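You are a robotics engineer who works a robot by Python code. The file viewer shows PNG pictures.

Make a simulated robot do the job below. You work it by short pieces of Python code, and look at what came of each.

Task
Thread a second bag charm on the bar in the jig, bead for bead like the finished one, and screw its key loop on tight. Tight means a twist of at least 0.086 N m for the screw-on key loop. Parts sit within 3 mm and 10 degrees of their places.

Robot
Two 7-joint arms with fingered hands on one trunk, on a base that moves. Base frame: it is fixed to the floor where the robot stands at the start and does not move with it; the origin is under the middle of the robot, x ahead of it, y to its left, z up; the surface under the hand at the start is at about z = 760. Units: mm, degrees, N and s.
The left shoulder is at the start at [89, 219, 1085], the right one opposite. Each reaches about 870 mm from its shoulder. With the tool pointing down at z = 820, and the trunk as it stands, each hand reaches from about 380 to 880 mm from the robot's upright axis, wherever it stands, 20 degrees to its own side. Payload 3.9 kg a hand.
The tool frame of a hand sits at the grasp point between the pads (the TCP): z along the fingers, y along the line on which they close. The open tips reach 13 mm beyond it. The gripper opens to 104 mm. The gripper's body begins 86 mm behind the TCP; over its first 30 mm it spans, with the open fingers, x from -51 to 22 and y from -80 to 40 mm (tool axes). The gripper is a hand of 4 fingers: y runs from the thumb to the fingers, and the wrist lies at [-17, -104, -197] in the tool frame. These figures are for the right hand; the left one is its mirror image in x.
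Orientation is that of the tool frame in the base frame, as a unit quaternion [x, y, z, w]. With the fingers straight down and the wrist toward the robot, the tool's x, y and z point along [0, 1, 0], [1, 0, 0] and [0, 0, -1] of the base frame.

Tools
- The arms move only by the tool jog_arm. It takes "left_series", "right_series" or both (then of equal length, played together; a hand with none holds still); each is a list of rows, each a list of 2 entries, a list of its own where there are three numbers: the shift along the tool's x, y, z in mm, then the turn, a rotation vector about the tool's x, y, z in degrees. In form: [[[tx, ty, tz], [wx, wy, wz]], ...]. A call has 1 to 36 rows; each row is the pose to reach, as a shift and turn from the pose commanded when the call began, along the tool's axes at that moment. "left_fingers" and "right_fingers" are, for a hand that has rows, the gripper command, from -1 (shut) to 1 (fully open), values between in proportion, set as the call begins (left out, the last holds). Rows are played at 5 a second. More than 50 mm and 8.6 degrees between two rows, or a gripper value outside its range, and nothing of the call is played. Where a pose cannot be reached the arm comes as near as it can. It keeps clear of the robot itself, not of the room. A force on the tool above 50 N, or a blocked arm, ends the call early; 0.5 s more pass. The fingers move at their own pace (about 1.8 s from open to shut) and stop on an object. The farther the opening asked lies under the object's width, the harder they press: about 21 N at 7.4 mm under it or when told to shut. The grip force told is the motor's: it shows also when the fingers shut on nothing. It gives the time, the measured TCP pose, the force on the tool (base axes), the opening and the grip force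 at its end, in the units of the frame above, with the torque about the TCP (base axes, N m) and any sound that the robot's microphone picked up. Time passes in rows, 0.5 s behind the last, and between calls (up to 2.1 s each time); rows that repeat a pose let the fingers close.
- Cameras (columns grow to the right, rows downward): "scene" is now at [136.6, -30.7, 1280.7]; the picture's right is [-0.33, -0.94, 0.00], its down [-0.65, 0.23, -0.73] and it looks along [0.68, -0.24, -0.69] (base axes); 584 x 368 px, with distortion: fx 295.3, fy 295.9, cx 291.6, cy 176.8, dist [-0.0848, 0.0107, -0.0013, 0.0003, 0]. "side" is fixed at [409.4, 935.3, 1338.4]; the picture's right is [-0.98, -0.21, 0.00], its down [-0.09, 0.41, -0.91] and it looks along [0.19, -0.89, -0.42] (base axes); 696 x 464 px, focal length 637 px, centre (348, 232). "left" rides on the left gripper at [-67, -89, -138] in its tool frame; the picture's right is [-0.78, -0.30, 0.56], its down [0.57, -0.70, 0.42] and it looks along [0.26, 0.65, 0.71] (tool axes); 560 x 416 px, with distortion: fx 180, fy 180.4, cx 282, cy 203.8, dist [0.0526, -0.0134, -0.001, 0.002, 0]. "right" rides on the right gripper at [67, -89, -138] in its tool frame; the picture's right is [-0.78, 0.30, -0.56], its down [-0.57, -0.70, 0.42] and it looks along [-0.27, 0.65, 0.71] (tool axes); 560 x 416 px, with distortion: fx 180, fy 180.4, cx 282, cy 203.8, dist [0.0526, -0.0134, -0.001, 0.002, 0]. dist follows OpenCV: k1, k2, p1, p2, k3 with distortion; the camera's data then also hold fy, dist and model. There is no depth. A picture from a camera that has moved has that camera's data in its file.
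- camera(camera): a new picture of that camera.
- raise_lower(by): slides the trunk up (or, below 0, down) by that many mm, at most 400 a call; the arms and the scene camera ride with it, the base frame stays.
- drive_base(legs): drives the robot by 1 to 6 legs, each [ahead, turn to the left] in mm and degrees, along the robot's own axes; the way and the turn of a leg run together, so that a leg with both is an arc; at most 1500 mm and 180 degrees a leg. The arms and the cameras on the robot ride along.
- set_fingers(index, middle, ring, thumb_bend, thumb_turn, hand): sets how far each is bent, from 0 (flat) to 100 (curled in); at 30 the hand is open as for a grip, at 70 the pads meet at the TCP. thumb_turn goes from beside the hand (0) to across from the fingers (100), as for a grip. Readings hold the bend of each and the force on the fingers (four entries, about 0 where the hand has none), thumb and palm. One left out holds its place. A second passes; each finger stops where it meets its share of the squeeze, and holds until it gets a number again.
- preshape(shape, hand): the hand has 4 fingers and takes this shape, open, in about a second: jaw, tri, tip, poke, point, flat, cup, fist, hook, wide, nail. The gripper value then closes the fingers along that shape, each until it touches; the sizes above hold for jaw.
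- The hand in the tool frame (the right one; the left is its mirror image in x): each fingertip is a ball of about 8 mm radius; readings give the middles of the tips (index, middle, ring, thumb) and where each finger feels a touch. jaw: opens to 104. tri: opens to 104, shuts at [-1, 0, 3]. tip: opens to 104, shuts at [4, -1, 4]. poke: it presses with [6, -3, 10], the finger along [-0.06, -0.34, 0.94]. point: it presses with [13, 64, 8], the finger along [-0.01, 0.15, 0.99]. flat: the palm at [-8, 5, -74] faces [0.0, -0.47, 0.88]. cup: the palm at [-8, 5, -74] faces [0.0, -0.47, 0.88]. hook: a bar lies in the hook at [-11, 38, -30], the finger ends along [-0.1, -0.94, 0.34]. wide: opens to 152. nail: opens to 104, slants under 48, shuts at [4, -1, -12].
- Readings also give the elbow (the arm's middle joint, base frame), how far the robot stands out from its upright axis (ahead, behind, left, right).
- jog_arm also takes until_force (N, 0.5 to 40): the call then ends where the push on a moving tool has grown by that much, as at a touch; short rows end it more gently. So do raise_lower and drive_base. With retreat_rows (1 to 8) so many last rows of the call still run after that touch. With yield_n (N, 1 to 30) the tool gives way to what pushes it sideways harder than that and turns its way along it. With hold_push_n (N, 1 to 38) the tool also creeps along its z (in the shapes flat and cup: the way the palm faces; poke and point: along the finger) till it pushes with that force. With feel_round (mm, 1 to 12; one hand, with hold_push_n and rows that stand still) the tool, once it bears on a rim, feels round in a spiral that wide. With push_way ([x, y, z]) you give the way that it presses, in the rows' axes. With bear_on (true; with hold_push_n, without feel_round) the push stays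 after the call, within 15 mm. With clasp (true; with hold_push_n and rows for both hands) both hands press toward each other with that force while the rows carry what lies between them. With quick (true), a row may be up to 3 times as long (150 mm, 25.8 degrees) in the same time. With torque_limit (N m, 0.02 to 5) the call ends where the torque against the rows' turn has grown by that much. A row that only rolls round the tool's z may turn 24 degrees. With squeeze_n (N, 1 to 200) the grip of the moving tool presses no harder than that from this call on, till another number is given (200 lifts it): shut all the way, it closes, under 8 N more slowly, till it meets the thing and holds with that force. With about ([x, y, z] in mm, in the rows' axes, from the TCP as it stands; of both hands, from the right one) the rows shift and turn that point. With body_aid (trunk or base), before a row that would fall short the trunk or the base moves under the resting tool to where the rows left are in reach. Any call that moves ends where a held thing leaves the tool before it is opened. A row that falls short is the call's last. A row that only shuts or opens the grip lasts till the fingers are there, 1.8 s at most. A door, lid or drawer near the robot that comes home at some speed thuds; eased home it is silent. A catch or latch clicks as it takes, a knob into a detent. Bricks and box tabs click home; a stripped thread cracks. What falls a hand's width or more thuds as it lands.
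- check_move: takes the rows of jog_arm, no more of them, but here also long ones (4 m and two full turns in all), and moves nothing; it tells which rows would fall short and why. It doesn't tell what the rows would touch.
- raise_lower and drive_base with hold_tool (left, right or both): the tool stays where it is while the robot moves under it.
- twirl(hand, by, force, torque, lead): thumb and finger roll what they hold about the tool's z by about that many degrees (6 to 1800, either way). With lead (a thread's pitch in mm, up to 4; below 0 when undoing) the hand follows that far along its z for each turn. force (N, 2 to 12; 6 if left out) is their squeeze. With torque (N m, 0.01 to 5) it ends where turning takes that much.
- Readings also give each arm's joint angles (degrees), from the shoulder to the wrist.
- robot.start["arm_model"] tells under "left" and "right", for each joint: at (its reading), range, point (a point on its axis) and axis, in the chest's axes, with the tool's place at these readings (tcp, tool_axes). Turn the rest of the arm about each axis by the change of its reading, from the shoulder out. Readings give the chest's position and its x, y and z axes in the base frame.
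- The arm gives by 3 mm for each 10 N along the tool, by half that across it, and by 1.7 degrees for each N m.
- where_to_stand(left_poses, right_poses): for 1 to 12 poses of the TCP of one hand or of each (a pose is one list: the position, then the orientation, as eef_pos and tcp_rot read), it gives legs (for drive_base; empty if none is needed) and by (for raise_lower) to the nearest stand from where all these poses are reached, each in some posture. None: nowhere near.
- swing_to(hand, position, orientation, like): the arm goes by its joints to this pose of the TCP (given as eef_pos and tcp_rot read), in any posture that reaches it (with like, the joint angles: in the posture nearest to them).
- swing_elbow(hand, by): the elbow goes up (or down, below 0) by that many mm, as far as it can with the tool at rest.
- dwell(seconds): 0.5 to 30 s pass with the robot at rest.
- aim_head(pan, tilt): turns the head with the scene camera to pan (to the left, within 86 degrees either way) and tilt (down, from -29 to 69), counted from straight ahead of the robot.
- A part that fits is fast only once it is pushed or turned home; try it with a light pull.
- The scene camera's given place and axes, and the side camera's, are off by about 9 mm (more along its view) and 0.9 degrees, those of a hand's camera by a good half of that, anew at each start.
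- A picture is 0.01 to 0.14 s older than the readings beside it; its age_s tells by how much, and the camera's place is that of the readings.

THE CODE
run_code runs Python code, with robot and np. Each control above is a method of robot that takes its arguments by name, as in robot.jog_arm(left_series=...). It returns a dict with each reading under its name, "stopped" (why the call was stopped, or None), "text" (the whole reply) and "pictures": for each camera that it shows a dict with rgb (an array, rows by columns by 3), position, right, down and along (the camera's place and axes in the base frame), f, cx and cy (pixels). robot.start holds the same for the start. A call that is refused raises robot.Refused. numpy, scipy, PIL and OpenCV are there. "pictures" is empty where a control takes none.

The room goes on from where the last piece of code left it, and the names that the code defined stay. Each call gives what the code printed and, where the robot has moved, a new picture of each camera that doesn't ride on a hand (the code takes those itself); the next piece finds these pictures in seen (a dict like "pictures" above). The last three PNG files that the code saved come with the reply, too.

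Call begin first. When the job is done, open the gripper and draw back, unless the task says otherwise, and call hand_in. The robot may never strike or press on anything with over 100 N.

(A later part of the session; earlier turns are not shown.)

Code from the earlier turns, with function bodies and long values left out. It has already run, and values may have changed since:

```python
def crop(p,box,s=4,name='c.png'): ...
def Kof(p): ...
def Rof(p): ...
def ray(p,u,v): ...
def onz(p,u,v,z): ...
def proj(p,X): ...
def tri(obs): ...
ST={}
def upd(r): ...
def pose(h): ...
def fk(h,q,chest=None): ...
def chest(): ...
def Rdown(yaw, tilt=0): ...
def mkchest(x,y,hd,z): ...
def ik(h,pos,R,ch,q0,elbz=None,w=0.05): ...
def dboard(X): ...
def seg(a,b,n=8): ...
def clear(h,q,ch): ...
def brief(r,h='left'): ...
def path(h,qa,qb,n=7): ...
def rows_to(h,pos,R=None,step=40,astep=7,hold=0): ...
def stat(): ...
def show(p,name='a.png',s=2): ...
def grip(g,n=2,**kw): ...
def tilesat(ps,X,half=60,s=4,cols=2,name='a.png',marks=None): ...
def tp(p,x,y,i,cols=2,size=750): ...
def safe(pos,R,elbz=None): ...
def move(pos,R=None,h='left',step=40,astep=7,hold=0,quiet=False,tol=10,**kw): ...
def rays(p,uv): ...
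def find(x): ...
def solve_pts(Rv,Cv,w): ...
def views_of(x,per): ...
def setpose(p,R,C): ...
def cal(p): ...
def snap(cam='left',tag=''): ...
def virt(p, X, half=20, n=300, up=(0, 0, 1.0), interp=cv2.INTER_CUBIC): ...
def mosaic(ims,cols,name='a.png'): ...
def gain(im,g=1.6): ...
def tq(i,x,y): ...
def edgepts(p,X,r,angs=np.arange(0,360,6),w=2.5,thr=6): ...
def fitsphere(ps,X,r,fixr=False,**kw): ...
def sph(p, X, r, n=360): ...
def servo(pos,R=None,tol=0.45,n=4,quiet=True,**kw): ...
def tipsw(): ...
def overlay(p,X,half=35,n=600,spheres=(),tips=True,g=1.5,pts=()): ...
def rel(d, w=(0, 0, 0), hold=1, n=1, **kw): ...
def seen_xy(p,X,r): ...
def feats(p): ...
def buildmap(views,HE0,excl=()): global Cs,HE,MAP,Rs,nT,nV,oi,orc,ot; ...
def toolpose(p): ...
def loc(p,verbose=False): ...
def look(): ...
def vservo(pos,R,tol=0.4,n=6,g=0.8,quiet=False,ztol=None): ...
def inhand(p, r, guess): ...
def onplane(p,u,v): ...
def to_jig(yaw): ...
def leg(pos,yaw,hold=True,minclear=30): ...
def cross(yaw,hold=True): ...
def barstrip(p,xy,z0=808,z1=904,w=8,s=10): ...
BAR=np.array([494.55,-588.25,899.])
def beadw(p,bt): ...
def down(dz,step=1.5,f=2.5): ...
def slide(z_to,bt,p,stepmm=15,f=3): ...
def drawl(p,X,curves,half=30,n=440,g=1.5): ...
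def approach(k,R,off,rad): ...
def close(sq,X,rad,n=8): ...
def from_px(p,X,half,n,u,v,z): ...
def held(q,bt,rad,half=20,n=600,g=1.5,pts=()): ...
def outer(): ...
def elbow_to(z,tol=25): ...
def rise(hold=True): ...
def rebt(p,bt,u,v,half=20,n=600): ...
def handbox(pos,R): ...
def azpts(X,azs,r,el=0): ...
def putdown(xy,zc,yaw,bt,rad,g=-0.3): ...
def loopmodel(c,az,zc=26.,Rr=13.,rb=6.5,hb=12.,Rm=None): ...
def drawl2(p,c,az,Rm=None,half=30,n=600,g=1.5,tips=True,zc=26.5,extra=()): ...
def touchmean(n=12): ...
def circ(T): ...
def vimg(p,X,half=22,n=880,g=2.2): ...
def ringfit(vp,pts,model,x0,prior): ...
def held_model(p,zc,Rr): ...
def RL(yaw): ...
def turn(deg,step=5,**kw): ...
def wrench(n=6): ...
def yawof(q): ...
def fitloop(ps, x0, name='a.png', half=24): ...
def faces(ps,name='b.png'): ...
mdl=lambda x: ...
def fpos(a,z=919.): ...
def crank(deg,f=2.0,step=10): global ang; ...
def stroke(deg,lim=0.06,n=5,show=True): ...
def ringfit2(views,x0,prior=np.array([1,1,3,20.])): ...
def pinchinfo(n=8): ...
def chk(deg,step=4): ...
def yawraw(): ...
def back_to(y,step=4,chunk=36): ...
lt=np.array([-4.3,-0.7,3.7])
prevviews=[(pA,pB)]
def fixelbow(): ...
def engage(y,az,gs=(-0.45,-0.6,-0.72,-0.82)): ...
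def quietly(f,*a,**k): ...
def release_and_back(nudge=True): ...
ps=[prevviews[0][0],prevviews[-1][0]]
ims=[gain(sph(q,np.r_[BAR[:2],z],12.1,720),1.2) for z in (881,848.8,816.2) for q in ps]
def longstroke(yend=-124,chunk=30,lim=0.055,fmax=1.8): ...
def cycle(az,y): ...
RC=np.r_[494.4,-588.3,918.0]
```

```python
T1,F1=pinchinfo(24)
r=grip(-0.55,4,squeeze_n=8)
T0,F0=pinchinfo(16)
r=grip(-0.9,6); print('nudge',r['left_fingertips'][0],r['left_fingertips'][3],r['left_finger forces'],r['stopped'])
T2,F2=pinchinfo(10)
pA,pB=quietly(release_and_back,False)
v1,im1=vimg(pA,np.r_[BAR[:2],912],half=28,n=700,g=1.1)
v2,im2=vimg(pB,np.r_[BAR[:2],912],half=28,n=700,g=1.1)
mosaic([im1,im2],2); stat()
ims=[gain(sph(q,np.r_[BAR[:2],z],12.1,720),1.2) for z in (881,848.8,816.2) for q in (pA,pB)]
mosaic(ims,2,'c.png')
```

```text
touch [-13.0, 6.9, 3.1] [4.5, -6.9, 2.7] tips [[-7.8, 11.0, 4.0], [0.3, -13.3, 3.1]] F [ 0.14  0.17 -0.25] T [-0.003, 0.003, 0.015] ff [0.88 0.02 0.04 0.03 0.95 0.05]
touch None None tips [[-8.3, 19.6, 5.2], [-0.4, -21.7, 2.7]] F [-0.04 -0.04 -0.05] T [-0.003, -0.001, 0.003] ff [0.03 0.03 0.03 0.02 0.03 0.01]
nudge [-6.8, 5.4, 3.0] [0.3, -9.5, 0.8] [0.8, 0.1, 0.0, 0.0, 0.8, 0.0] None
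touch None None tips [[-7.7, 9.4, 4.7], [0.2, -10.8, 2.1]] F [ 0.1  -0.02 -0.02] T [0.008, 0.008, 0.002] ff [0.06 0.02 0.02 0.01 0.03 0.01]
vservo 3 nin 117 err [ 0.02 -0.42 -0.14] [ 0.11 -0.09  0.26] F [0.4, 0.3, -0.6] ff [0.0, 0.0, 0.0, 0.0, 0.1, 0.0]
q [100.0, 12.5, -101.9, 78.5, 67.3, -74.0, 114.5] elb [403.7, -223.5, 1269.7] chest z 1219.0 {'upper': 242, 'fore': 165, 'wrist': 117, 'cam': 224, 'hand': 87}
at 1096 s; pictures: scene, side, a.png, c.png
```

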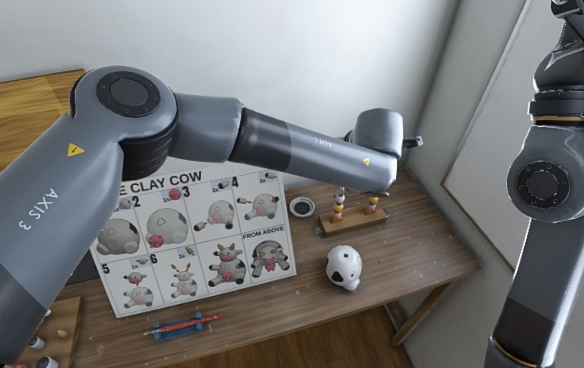

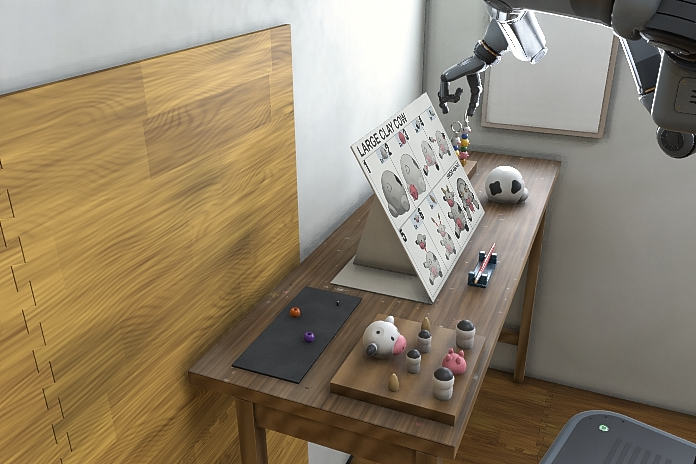

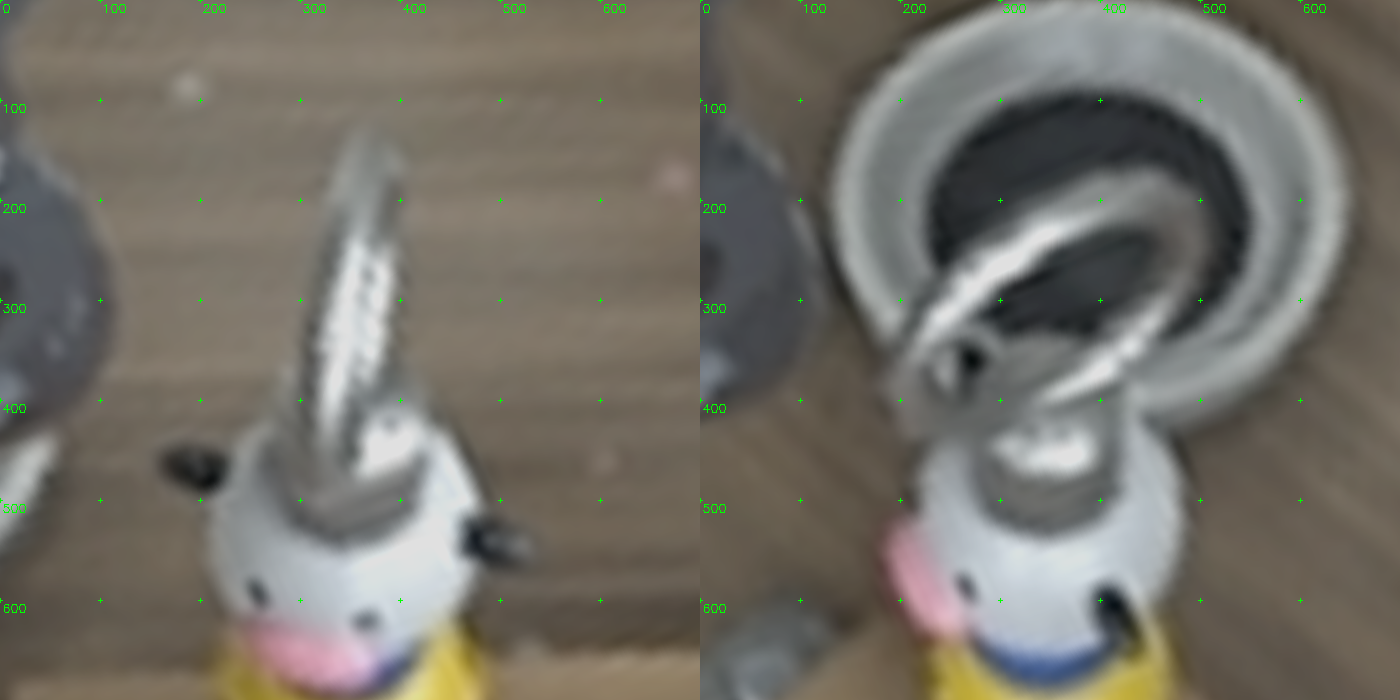

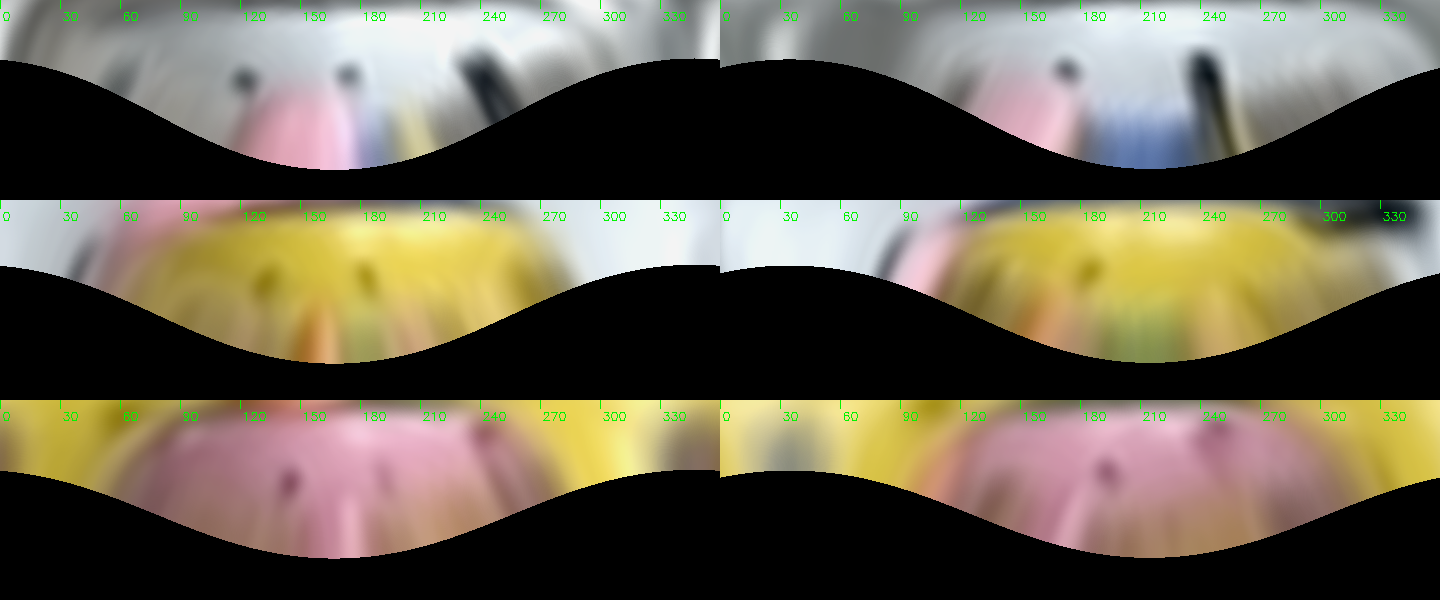

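```python
RC=np.r_[494.4,-588.3,917.8]
quietly(fixelbow)
r=quietly(engage,25,-22,gs=(-0.45,-0.6,-0.72))
r=grip(-0.83,4,squeeze_n=5); print(r['left_fingertips'][0],r['left_fingertips'][3],r['left_finger forces'])
r=grip(-0.83,4,squeeze_n=12); print(r['left_fingertips'][0],r['left_fingertips'][3],r['left_finger forces'])
def tstep(d,lim=0.06,step=2.5):
    p0,R0=pose('left'); w=R0.inv().apply([0,0,1.]); n=int(np.ceil(abs(d)/step))
    rows=[[[0,0,0],(w*d*i/n).tolist()] for i in range(1,n+1)]
    kw=dict(torque_limit=lim) if d<0 and lim else {}
    r=upd(robot.jog_arm(left_series=rows,about=lt.tolist(),**kw))
    p=look(); c=beadw(p,lt); t=r.get('left_touch') or [None]*4
    ex=[l for l in r['text'].split('\n') if not l.startswith(('left','right','clock','trunk','robot x','stands','chest','head'))]
    print('y %.1f'%yawof(p),'ff',r['left_finger forces'][0],r['left_finger forces'][4],'T',r['left_wrist_torque'][2],'F',r['left_force'],'tips',r['left_fingertips'][0],r['left_fingertips'][3],'touch',t[0],t[3],'err',(c-RC).round(1),ex)
    return r,p
ims=[]
for k in range(4):
    r,p=tstep(-12); ims.append(drawl2(p,np.r_[RC[:2],RC[2]-26.4],yawof(p)-62,half=45,n=350,g=1.3,zc=26.4))
    if r['stopped'] and 'held' not in r['stopped'] or max(r['left_finger forces'])>2.5: break
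mosaic(ims,4)
```

```text
[ 85.  12. -77.  78.  49. -92. 102.] {'upper': np.float64(190.52196374009455), 'fore': np.float64(177.12812860223602), 'wrist': np.float64(139.89158945134633), 'cam': np.float64(245.73397323041138), 'hand': np.float64(88.32726485949931)}
t 1098.8 stop None | pos [496.4, -586.0, 1010.2] F [-0.5, 0.5, -0.1] T [-0.03, -0.02, -0.02] open 41.8 grip 0.1
q [85.4, 12.6, -78.1, 77.8, 49.5, -91.8, 102.4] elb [417.2, -209.3, 1207.4] chest z 1221.8 {'upper': 193, 'fore': 177, 'wrist': 138, 'cam': 244, 'hand': 87}
156.7440856016208
vservo 4 nin 115 err [ 0.18 -0.19  0.11] [ 0.11  0.19 -0.07] F [-1.2, -0.5, -0.4] ff [0.0, 0.1, 0.1, 0.0, 0.1, 0.1]
vservo 3 nin 27 err [ 0.57 -0.82 -0.25] [-0.09  0.04 -0.15] F [-0.3, 0.1, -0.3] ff [0.1, 0.0, 0.1, 0.1, 0.0, 0.0]
q [89.4, -4.8, -92.9, 51.6, 65.8, -92.9, 127.1] elb [354.0, -275.9, 1195.8] chest z 1221.4 {'upper': 222, 'fore': 160, 'wrist': 123, 'cam': 229, 'hand': 65}
-0.45 29.2 [-9.8, 21.9, 4.1] [0.1, -24.4, 3.7] [0.1, 0.0, 0.0, 0.0, 0.0, 0.0] [0.21, -0.05, 0.06] None
-0.6 18.6 [-8.3, 17.6, 4.7] [0.0, -20.1, 2.7] [0.1, 0.0, 0.0, 0.0, 0.0, 0.0] [0.07, 0.06, 0.02] stopped in row 4 (left hand): the held thing left the tool; the commanded pose is now the measured one
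-0.72 15.0 [-7.8, 14.9, 2.9] [0.1, -15.8, 3.0] [0.8, 0.0, 0.0, 0.0, 0.9, 0.0] [0.03, 0.21, -0.19] None
[-7.9, 9.8, 2.9] [0.3, -10.0, 2.0] [2.1, 0.1, 0.0, 0.0, 2.1, 0.1]
[-7.9, 9.8, 2.9] [0.6, -8.9, 1.8] [0.5, 0.1, 0.0, 0.0, 0.3, 0.0]
y 13.3 ff 1.1 0.8 T 0.02 F [-0.4, 0.4, -0.1] tips [-8.1, 13.1, 2.6] [-0.4, -11.0, 2.2] touch [-13.1, 9.7, -2.7] [2.1, -3.1, 3.7] err [-0.2  0.6 -0.3] []
y 1.3 ff 1.3 1.0 T 0.03 F [0.5, 0.0, -0.5] tips [-6.8, 11.2, 4.5] [-0.4, -11.0, 2.2] touch [-12.9, 10.0, -3.8] [1.9, -3.9, 3.0] err [-1.2  0.2 -0.1] []
y -10.6 ff 1.7 1.5 T 0.04 F [-0.8, 0.1, -0.1] tips [-7.7, 12.7, 3.6] [0.1, -12.5, 2.9] touch [-13.1, 10.7, -2.6] [2.3, -4.0, 5.0] err [-0.7  1.   0.3] []
y -22.6 ff 1.5 1.6 T 0.04 F [-0.1, 1.1, 0.6] tips [-7.7, 12.7, 3.6] [-0.2, -12.1, 4.1] touch [-13.0, 12.2, -3.2] [0.1, -4.8, 4.9] err [0.4 0.7 0.7] []
at 1124 s; pictures: scene, side, b.png, a.png
```

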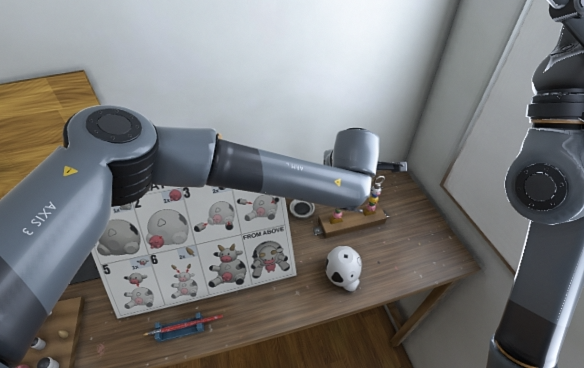

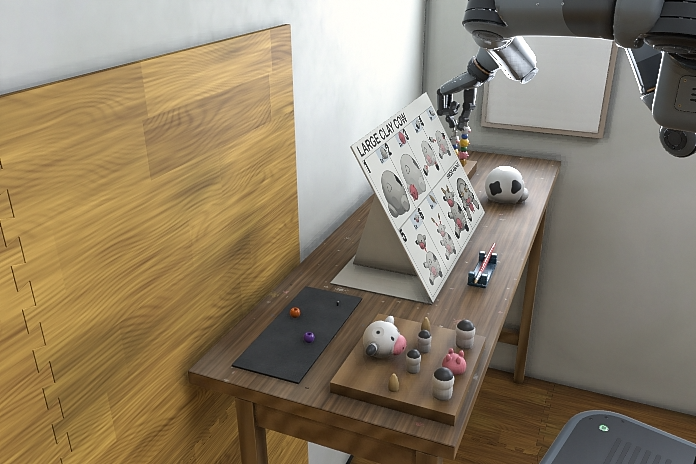

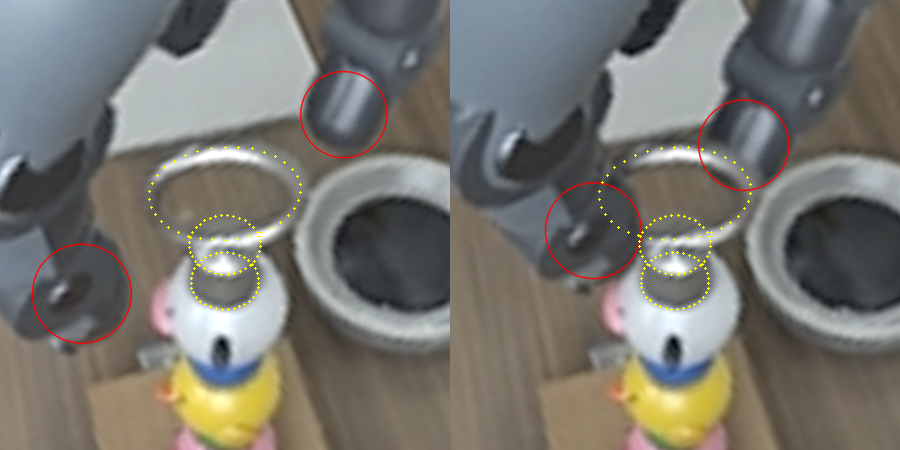

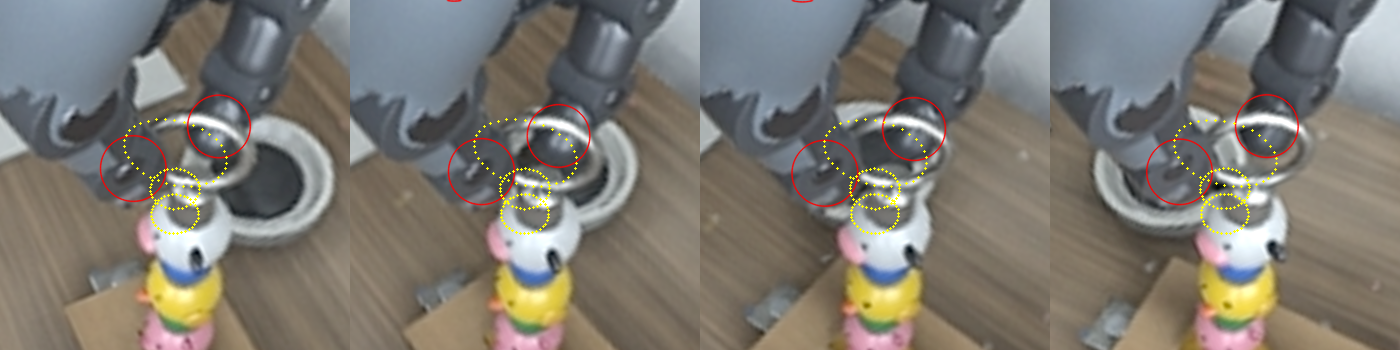

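```python
ims=[]
r,p=tstep(10); ims.append(drawl2(p,np.r_[RC[:2],RC[2]-26.4],yawof(p)-62,half=55,n=450,g=1.3,zc=26.4))
for g in (-0.6,-0.2):
    r=grip(g,4); print(r['left_opening'],r['left_finger forces'],r['stopped'])
    p=look(); ims.append(drawl2(p,np.r_[RC[:2],RC[2]-26.4],yawof(p)-62,half=55,n=450,g=1.3,zc=26.4))
mosaic(ims,3)
```

```text
y -13.1 ff 0.3 0.4 T 0.0 F [0.4, -0.4, 0.1] tips [-7.7, 12.7, 3.6] [-0.2, -12.6, 2.5] touch None [0.9, -3.9, 5.7] err [-0.1  0.3  0.5] []
18.6 [0.0, 0.0, 0.0, 0.0, 0.0, 0.1] None
39.2 [0.0, 0.0, 0.0, 0.0, 0.0, 0.0] None
at 1128 s; pictures: scene, side, a.png
```

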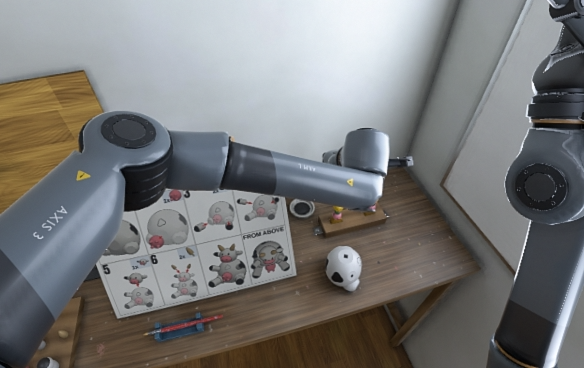

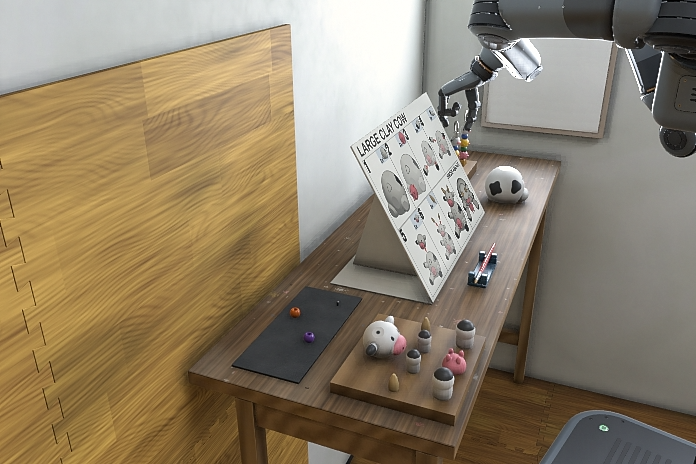

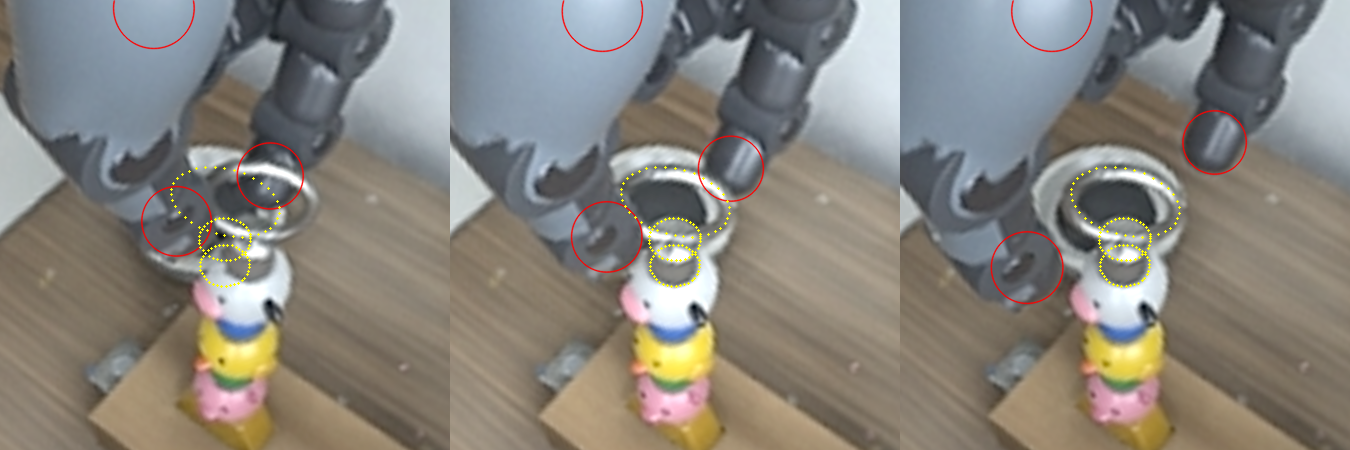

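```python
r=rel([0,0,36],n=6,until_force=2); assert not r['stopped']
pA=look()
r=upd(robot.preshape(shape='tri',hand='left')); r=grip(-0.3,6,squeeze_n=7); print(r['left_fingertips'])
lt=np.array([1.5,1.3,13.0])
quietly(back_to,-50); pB=look(); quietly(back_to,-5)
v1,im1=vimg(pA,np.r_[BAR[:2],912],half=28,n=700,g=1.1)
v2,im2=vimg(pB,np.r_[BAR[:2],912],half=28,n=700,g=1.1)
mosaic([im1,im2],2); stat()
ims=[gain(sph(q,np.r_[BAR[:2],z],12.1,720),1.2) for z in (881,848.8,816.2) for q in (pB,pA)]
mosaic(ims,2,'c.png')
```

```text
[[-8.4, 25.7, 4.0], [11.3, 25.1, 3.0], [30.3, -6.7, -53.7], [0.1, -27.3, 3.1]]


q [91.8, 12.6, -92.8, 77.2, 58.5, -81.0, 110.3] elb [412.6, -216.8, 1232.0] chest z 1220.4 {'upper': 210, 'fore': 158, 'wrist': 118, 'cam': 225, 'hand': 88}
at 1140 s; pictures: scene, side, a.png, c.png
```

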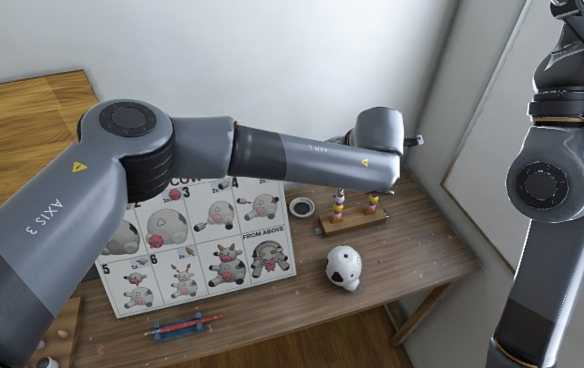

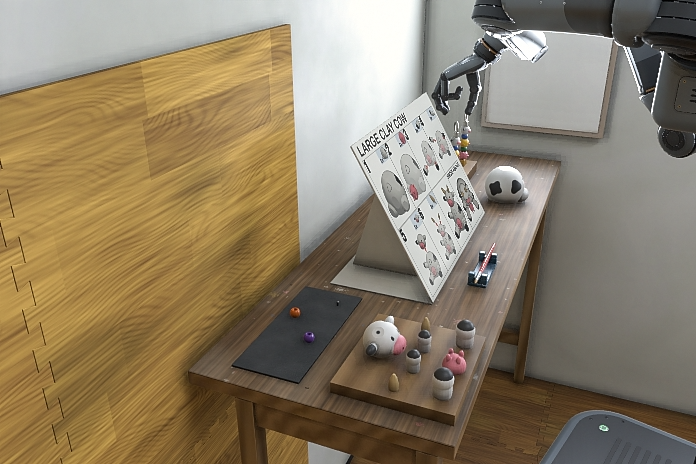

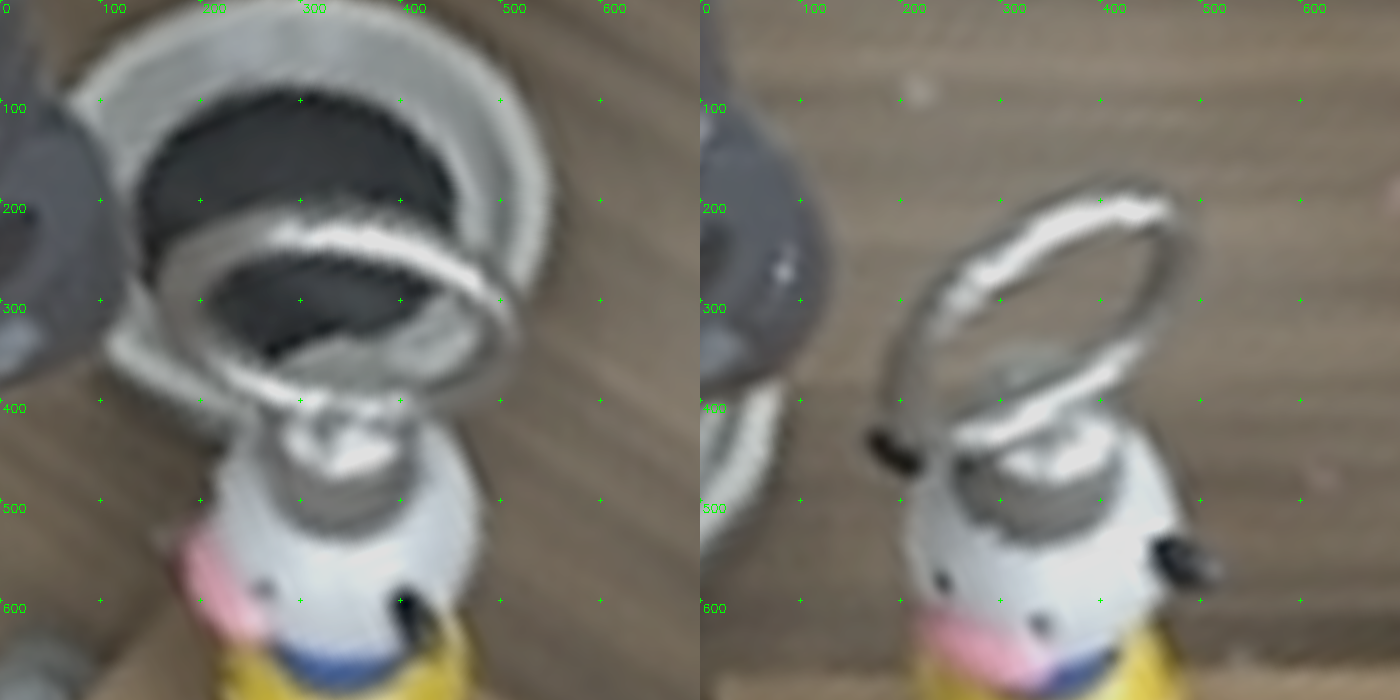

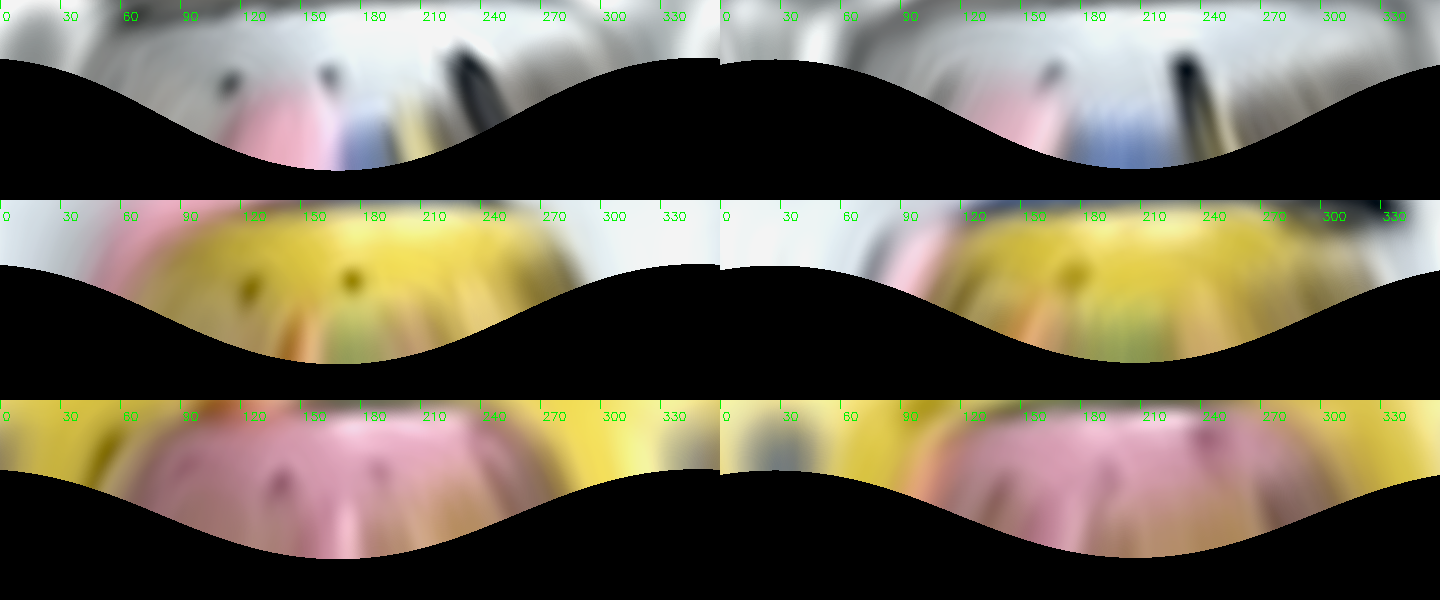

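```python
pts1=[(185,300),(215,250),(290,232),(380,240),(460,272),(500,330),(470,380),(380,405),(260,390),(205,350)]
pts2=[(205,400),(225,330),(285,272),(360,225),(440,207),(472,240),(450,320),(390,385),(310,425),(240,440)]
x=ringfit2([(v1,pts1),(v2,pts2)],np.r_[BAR[:2],892,-68])
az=x[3]; LB=np.r_[494.4,-588.3,891.6]
def tri_down(y,az,zb=891.6):
    LB=np.r_[494.4,-588.3,zb]
    y0=yawraw()
    p=vservo(LB+[0,0,52]-Rdown(y0).apply(lt),Rdown(y0),tol=0.4,ztol=2,n=4)
    quietly(back_to,y)
    R=Rdown(y); p=vservo(LB+[0,0,50]-R.apply(lt),R,tol=0.7,ztol=2,n=3)
    r=rel([0,0,-42],n=9,until_force=2); brief(r); assert not r['stopped']
    p=vservo(LB+[0,0,0.5]-R.apply(lt),R,tol=0.5,ztol=0.6,n=5); stat()
    print(p['tips'],p['Rt'].inv().apply(LB-p['tcp']),'raw',pose('left')[0]+pose('left')[1].apply(lt)-LB)
    return p
p=tri_down(min(22,az+90),az)
mosaic([drawl2(p,LB,az,half=45,n=800,g=1.3,zc=26.4)],1)
```

```text
[ 494.22 -587.61  889.69  -68.84] [0.43 0.19 0.73 1.13] rms 0.47397110203705645
vservo 3 nin 109 err [-0.25 -0.18  0.76] [0.02 0.3  0.08] F [0.1, 0.1, -0.1] ff [0.0, 0.0, 0.0, 0.0, 0.0, 0.1]

vservo 1 nin 41 err [ 0.   -0.61  1.34] [-0.06  0.05  0.07] F [0.6, -0.6, 0.0] ff [0.0, 0.0, 0.0, 0.1, 0.1, 0.1]
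t 1146.2 stop None | pos [495.0, -590.6, 912.2] F [0.4, -0.5, 0.4] T [0.03, -0.05, -0.01] open 35.4 grip 0.1
vservo 4 nin 32 err [-0.47 -0.03 -0.04] [-0.02  0.04  0.06] F [-0.7, 0.6, -0.2] ff [0.0, 0.0, 0.0, 0.1, 0.0, 0.1]
q [88.1, -6.2, -94.7, 49.5, 64.3, -89.1, 124.1] elb [350.3, -274.0, 1186.2] chest z 1220.3 {'upper': 220, 'fore': 154, 'wrist': 125, 'cam': 232, 'hand': 74}
[[ -8.4  25.7   4. ]
 [ 11.3  25.1   3. ]
 [ 30.3  -6.7 -53.7]
 [  0.1 -27.3   3.1]] [ 1.64  0.83 13.54] raw [1.07 0.07 0.4 ]
at 1149 s; pictures: scene, side, a.png
```

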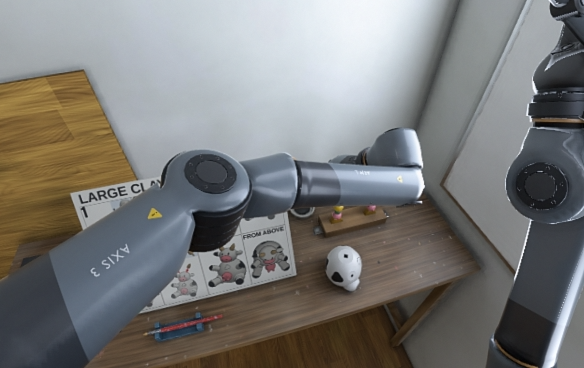

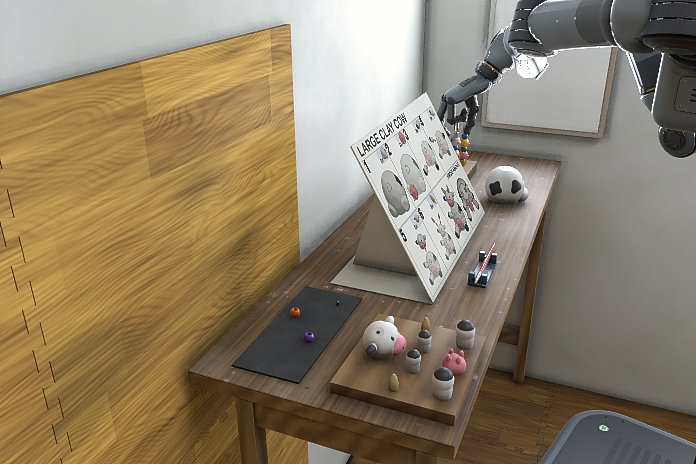

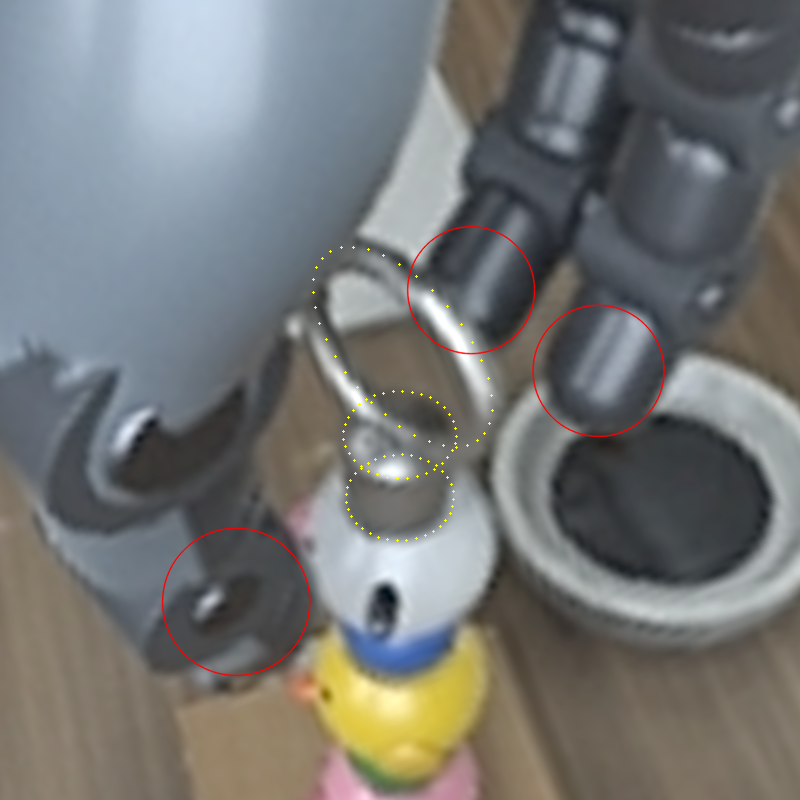

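```python
T0,F0=wrench(10)
p2=close(7,LB,7,n=12)
r=grip(-1,5); print(r['left_fingertips'],r['left_finger forces'],r.get('left_touch'))
wrench(8); p2=look()
mosaic([drawl2(p2,LB,az,half=45,n=800,g=1.3,zc=26.4)],1)
```

```text
F [ 0.12 -0.11 -0.02] T 0.003 0.010 0.004 +- 0.007 ff [0.0, 0.0, 0.1, 0.1, 0.0, 0.0]
t 1157.5 stop None | pos [494.9, -590.0, 904.6] F [0.1, -0.4, -0.3] T [0.04, 0.03, 0.01] open 5.3 grip 7.4
[[-7.1, 6.6, 4.4], [11.1, 10.9, 3.1], [30.4, -4.8, -64.2], [1.1, -11.3, 3.3]] [3.2, 4.2, 0.0, 0.0, 6.0, 0.0] [[-4.2, 3.4, 2.0], [8.0, 7.1, 3.2], None, [2.2, -5.1, 2.6]] [0.09, 0.0, -0.09]
[[-7.1, 6.6, 4.4], [11.1, 10.9, 3.1], [30.4, -4.8, -64.2], [1.1, -11.3, 3.3]] [3.3, 4.3, 0.0, 0.0, 6.0, 0.1] [[-4.4, 3.5, 1.5], [8.6, 6.7, 3.5], None, [2.3, -5.7, 2.4]]
F [-0.07  0.07  0.04] T 0.001 0.007 0.007 +- 0.004 ff [3.3, 4.2, 0.0, 0.1, 6.0, 0.0]
at 1163 s; pictures: scene, side, a.png
```

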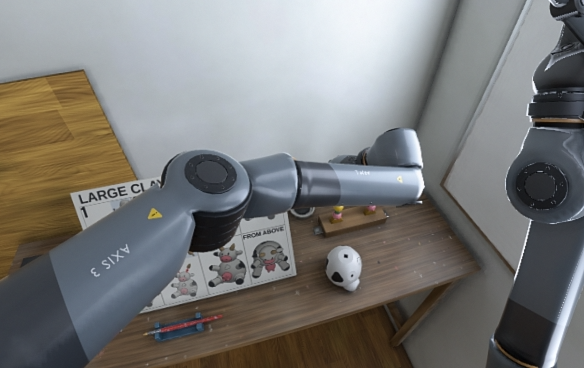

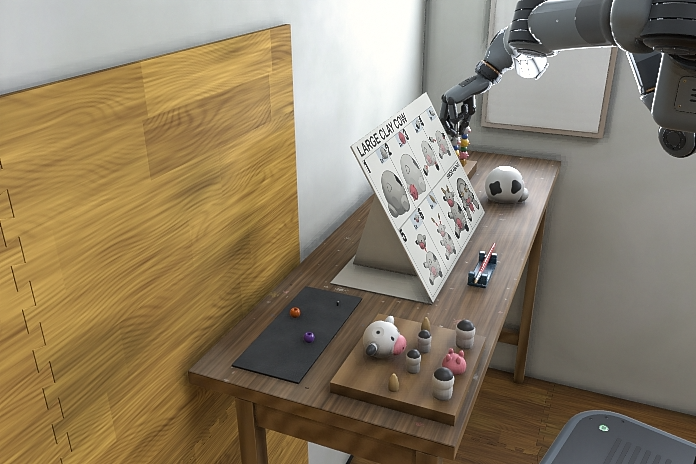

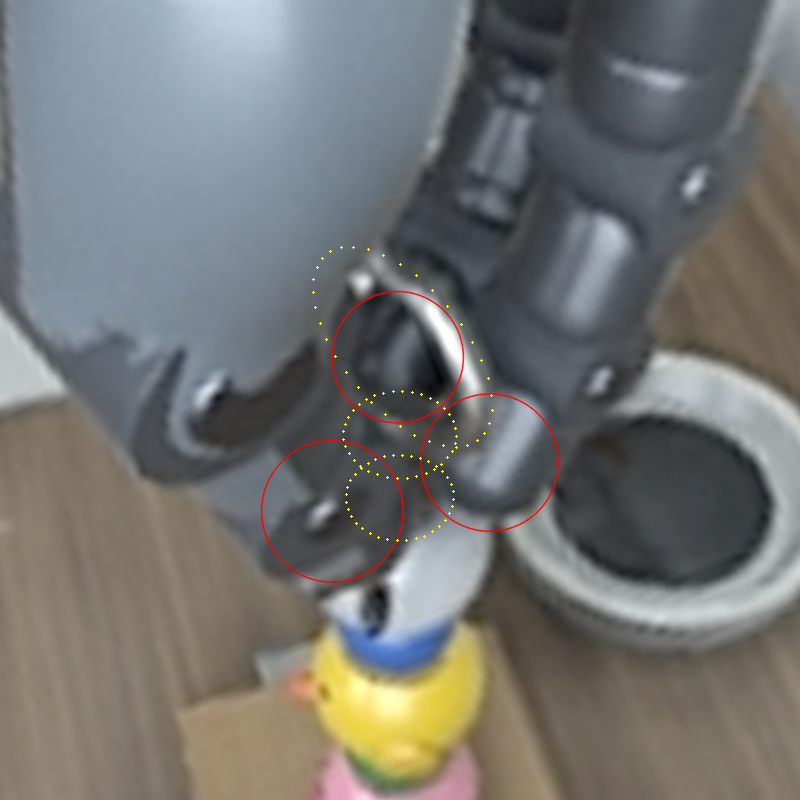

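```python
r=grip(-1,6,squeeze_n=15); print(r['left_fingertips'],r['left_finger forces'],r.get('left_touch'),r['left_gripper_force'],r['left_mean force'])
lt=np.array([2.3,1.7,13.5]); RC=LB.copy()
def tstep2(d,lim=0.09,step=2.5,n=6):
    p0,R0=pose('left'); w=R0.inv().apply([0,0,1.]); k=int(np.ceil(abs(d)/step))
    rows=[[[0,0,0],(w*d*i/k).tolist()] for i in range(1,k+1)]
    kw=dict(torque_limit=lim) if lim else {}
    r=upd(robot.jog_arm(left_series=rows,about=lt.tolist(),**kw))
    ex=[l for l in r['text'].split('\n') if not l.startswith(('left','right','clock','trunk','robot x','stands','chest','head'))]
    T=[r['left_wrist_torque'][2]];Fm=[]
    for i in range(n):
        q=upd(robot.dwell(seconds=0.5)); T.append(q['left_wrist_torque'][2]); Fm.append(q['left_mean force'])
    p=look(); c=beadw(p,lt)
    print('y %.1f'%yawof(p),'Tz %.3f'%np.mean(T),T,'F',np.mean(Fm,0).round(2),'ff',q['left_finger forces'],'err',(c-RC).round(1),p['nin'],ex)
    return r,p,np.mean(T),np.mean(Fm,0)
ims=[]
for k in range(4):
    r,p,T,F=tstep2(-12); ims.append(drawl2(p,LB,yawof(p)-90,half=45,n=350,g=1.3,zc=26.4,tips=False))
    if r['stopped'] or T>0.08 or np.linalg.norm(F)>3: break
mosaic(ims,4)
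```

```text
[[-7.1, 6.6, 4.4], [11.1, 10.9, 3.1], [30.6, -4.0, -63.7], [-1.2, -9.6, 2.3]] [5.8, 9.5, 0.0, 0.0, 13.3, 0.1] [[-5.1, 2.5, 1.6], [8.8, 6.8, 3.8], None, [1.7, -4.6, 2.5]] 15.0 [-0.09, 0.1, 0.04]
y 9.4 Tz 0.040 [0.02, 0.03, 0.06, 0.05, 0.02, 0.03, 0.07] F [-0.03  0.22 -0.05] ff [4.1, 7.9, 0.0, 0.0, 10.0, 0.1] err [-0.5  0.9  0.2] 45 []
y -2.6 Tz 0.049 [0.07, 0.03, 0.05, 0.1, 0.02, 0.02, 0.05] F [ 0.01  0.1  -0.07] ff [4.6, 7.0, 0.1, 0.0, 9.9, 0.0] err [0.3 1.  0.4] 65 []
y -14.8 Tz 0.044 [0.02, 0.04, 0.06, 0.05, 0.05, 0.06, 0.03] F [-0.03  0.06 -0.09] ff [4.8, 6.8, 0.0, 0.0, 9.8, 0.0] err [0.8 0.6 0.2] 99 []
y -26.7 Tz 0.040 [0.02, 0.08, 0.05, 0.01, 0.03, 0.05, 0.04] F [-0.21  0.3  -1.15] ff [6.6, 8.9, 0.0, 0.1, 13.4, 0.1] err [1.5 0.7 0.6] 88 []
at 1182 s; pictures: scene, side, a.png
```

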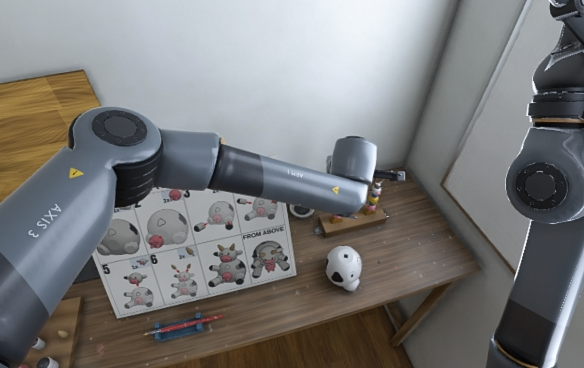

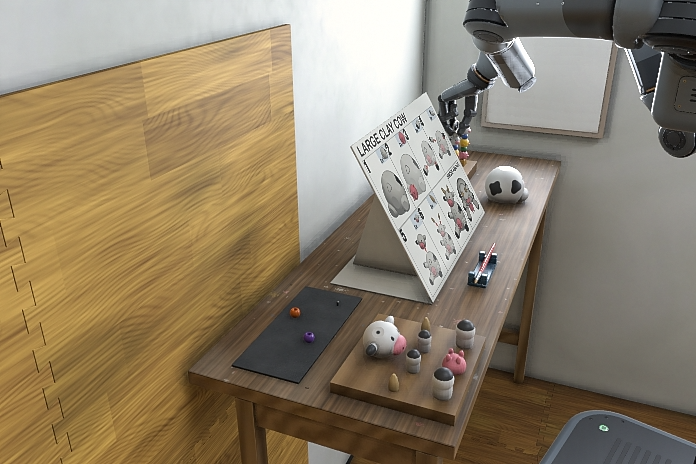

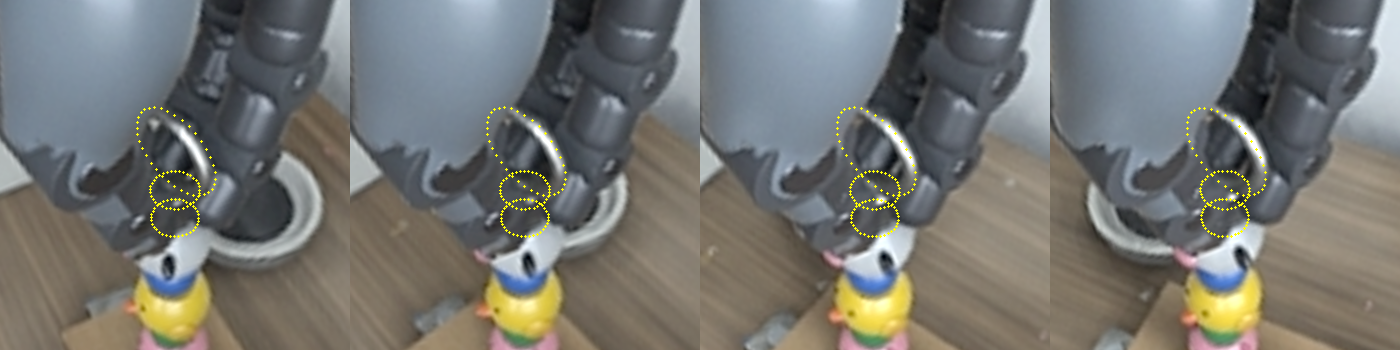

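```python
def trim(F,p):
    c=beadw(p,lt); d=np.zeros(3)
    e=(RC-c)[:2]
    if p['nin']>=25 and np.linalg.norm(e)>1.0 and np.linalg.norm(e)<4: d[:2]=0.6*e
    if F[2]<0.2: d[2]=-0.6 if F[2]>-0.7 else -1.0
    if F[2]>3: d[2]=0.5
    if np.any(d): rel(d)
ims=[]; log=[]
for k in range(5):
    trim(F,p)
    r,p,T,F=tstep2(-12); log.append((yawof(p),T)); ims.append(drawl2(p,LB,yawof(p)-90,half=50,n=450,g=1.3,zc=26.4,tips=False))
    if r['stopped'] or T>0.085 or np.linalg.norm(F)>5: break
mosaic(ims,3)
```

```text
y -38.7 Tz 0.044 [0.05, 0.05, 0.04, 0.08, 0.03, 0.03, 0.03] F [0.34 0.36 0.29] ff [6.8, 9.3, 0.0, 0.0, 13.4, 0.1] err [ 0.2 -0.3 -1.4] 80 []
y -51.0 Tz 0.056 [0.07, 0.07, 0.07, 0.03, 0.07, 0.05, 0.03] F [0.24 0.23 0.03] ff [6.7, 9.3, 0.1, 0.0, 13.4, 0.0] err [ 0.3  0.4 -1.3] 68 []
y -62.8 Tz 0.043 [0.07, 0.05, 0.05, 0.04, 0.01, 0.08, 0.0] F [0.06 0.28 0.37] ff [7.1, 9.2, 0.1, 0.0, 14.3, 0.0] err [ 0.4 -1.  -1.7] 55 []
y -75.0 Tz 0.067 [0.09, 0.06, 0.11, 0.05, 0.06, 0.06, 0.04] F [-0.19  0.13  0.47] ff [7.0, 8.9, 0.0, 0.1, 13.9, 0.0] err [ 0.6 -0.3 -2.1] 46 []
y -86.8 Tz 0.069 [0.08, 0.08, 0.07, 0.07, 0.05, 0.04, 0.09] F [0.31 0.17 0.1 ] ff [7.3, 10.9, 0.0, 0.0, 15.6, 0.0] err [-0.4 -0.5 -2.1] 31 []
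at 1207 s; pictures: scene, side, a.png
```

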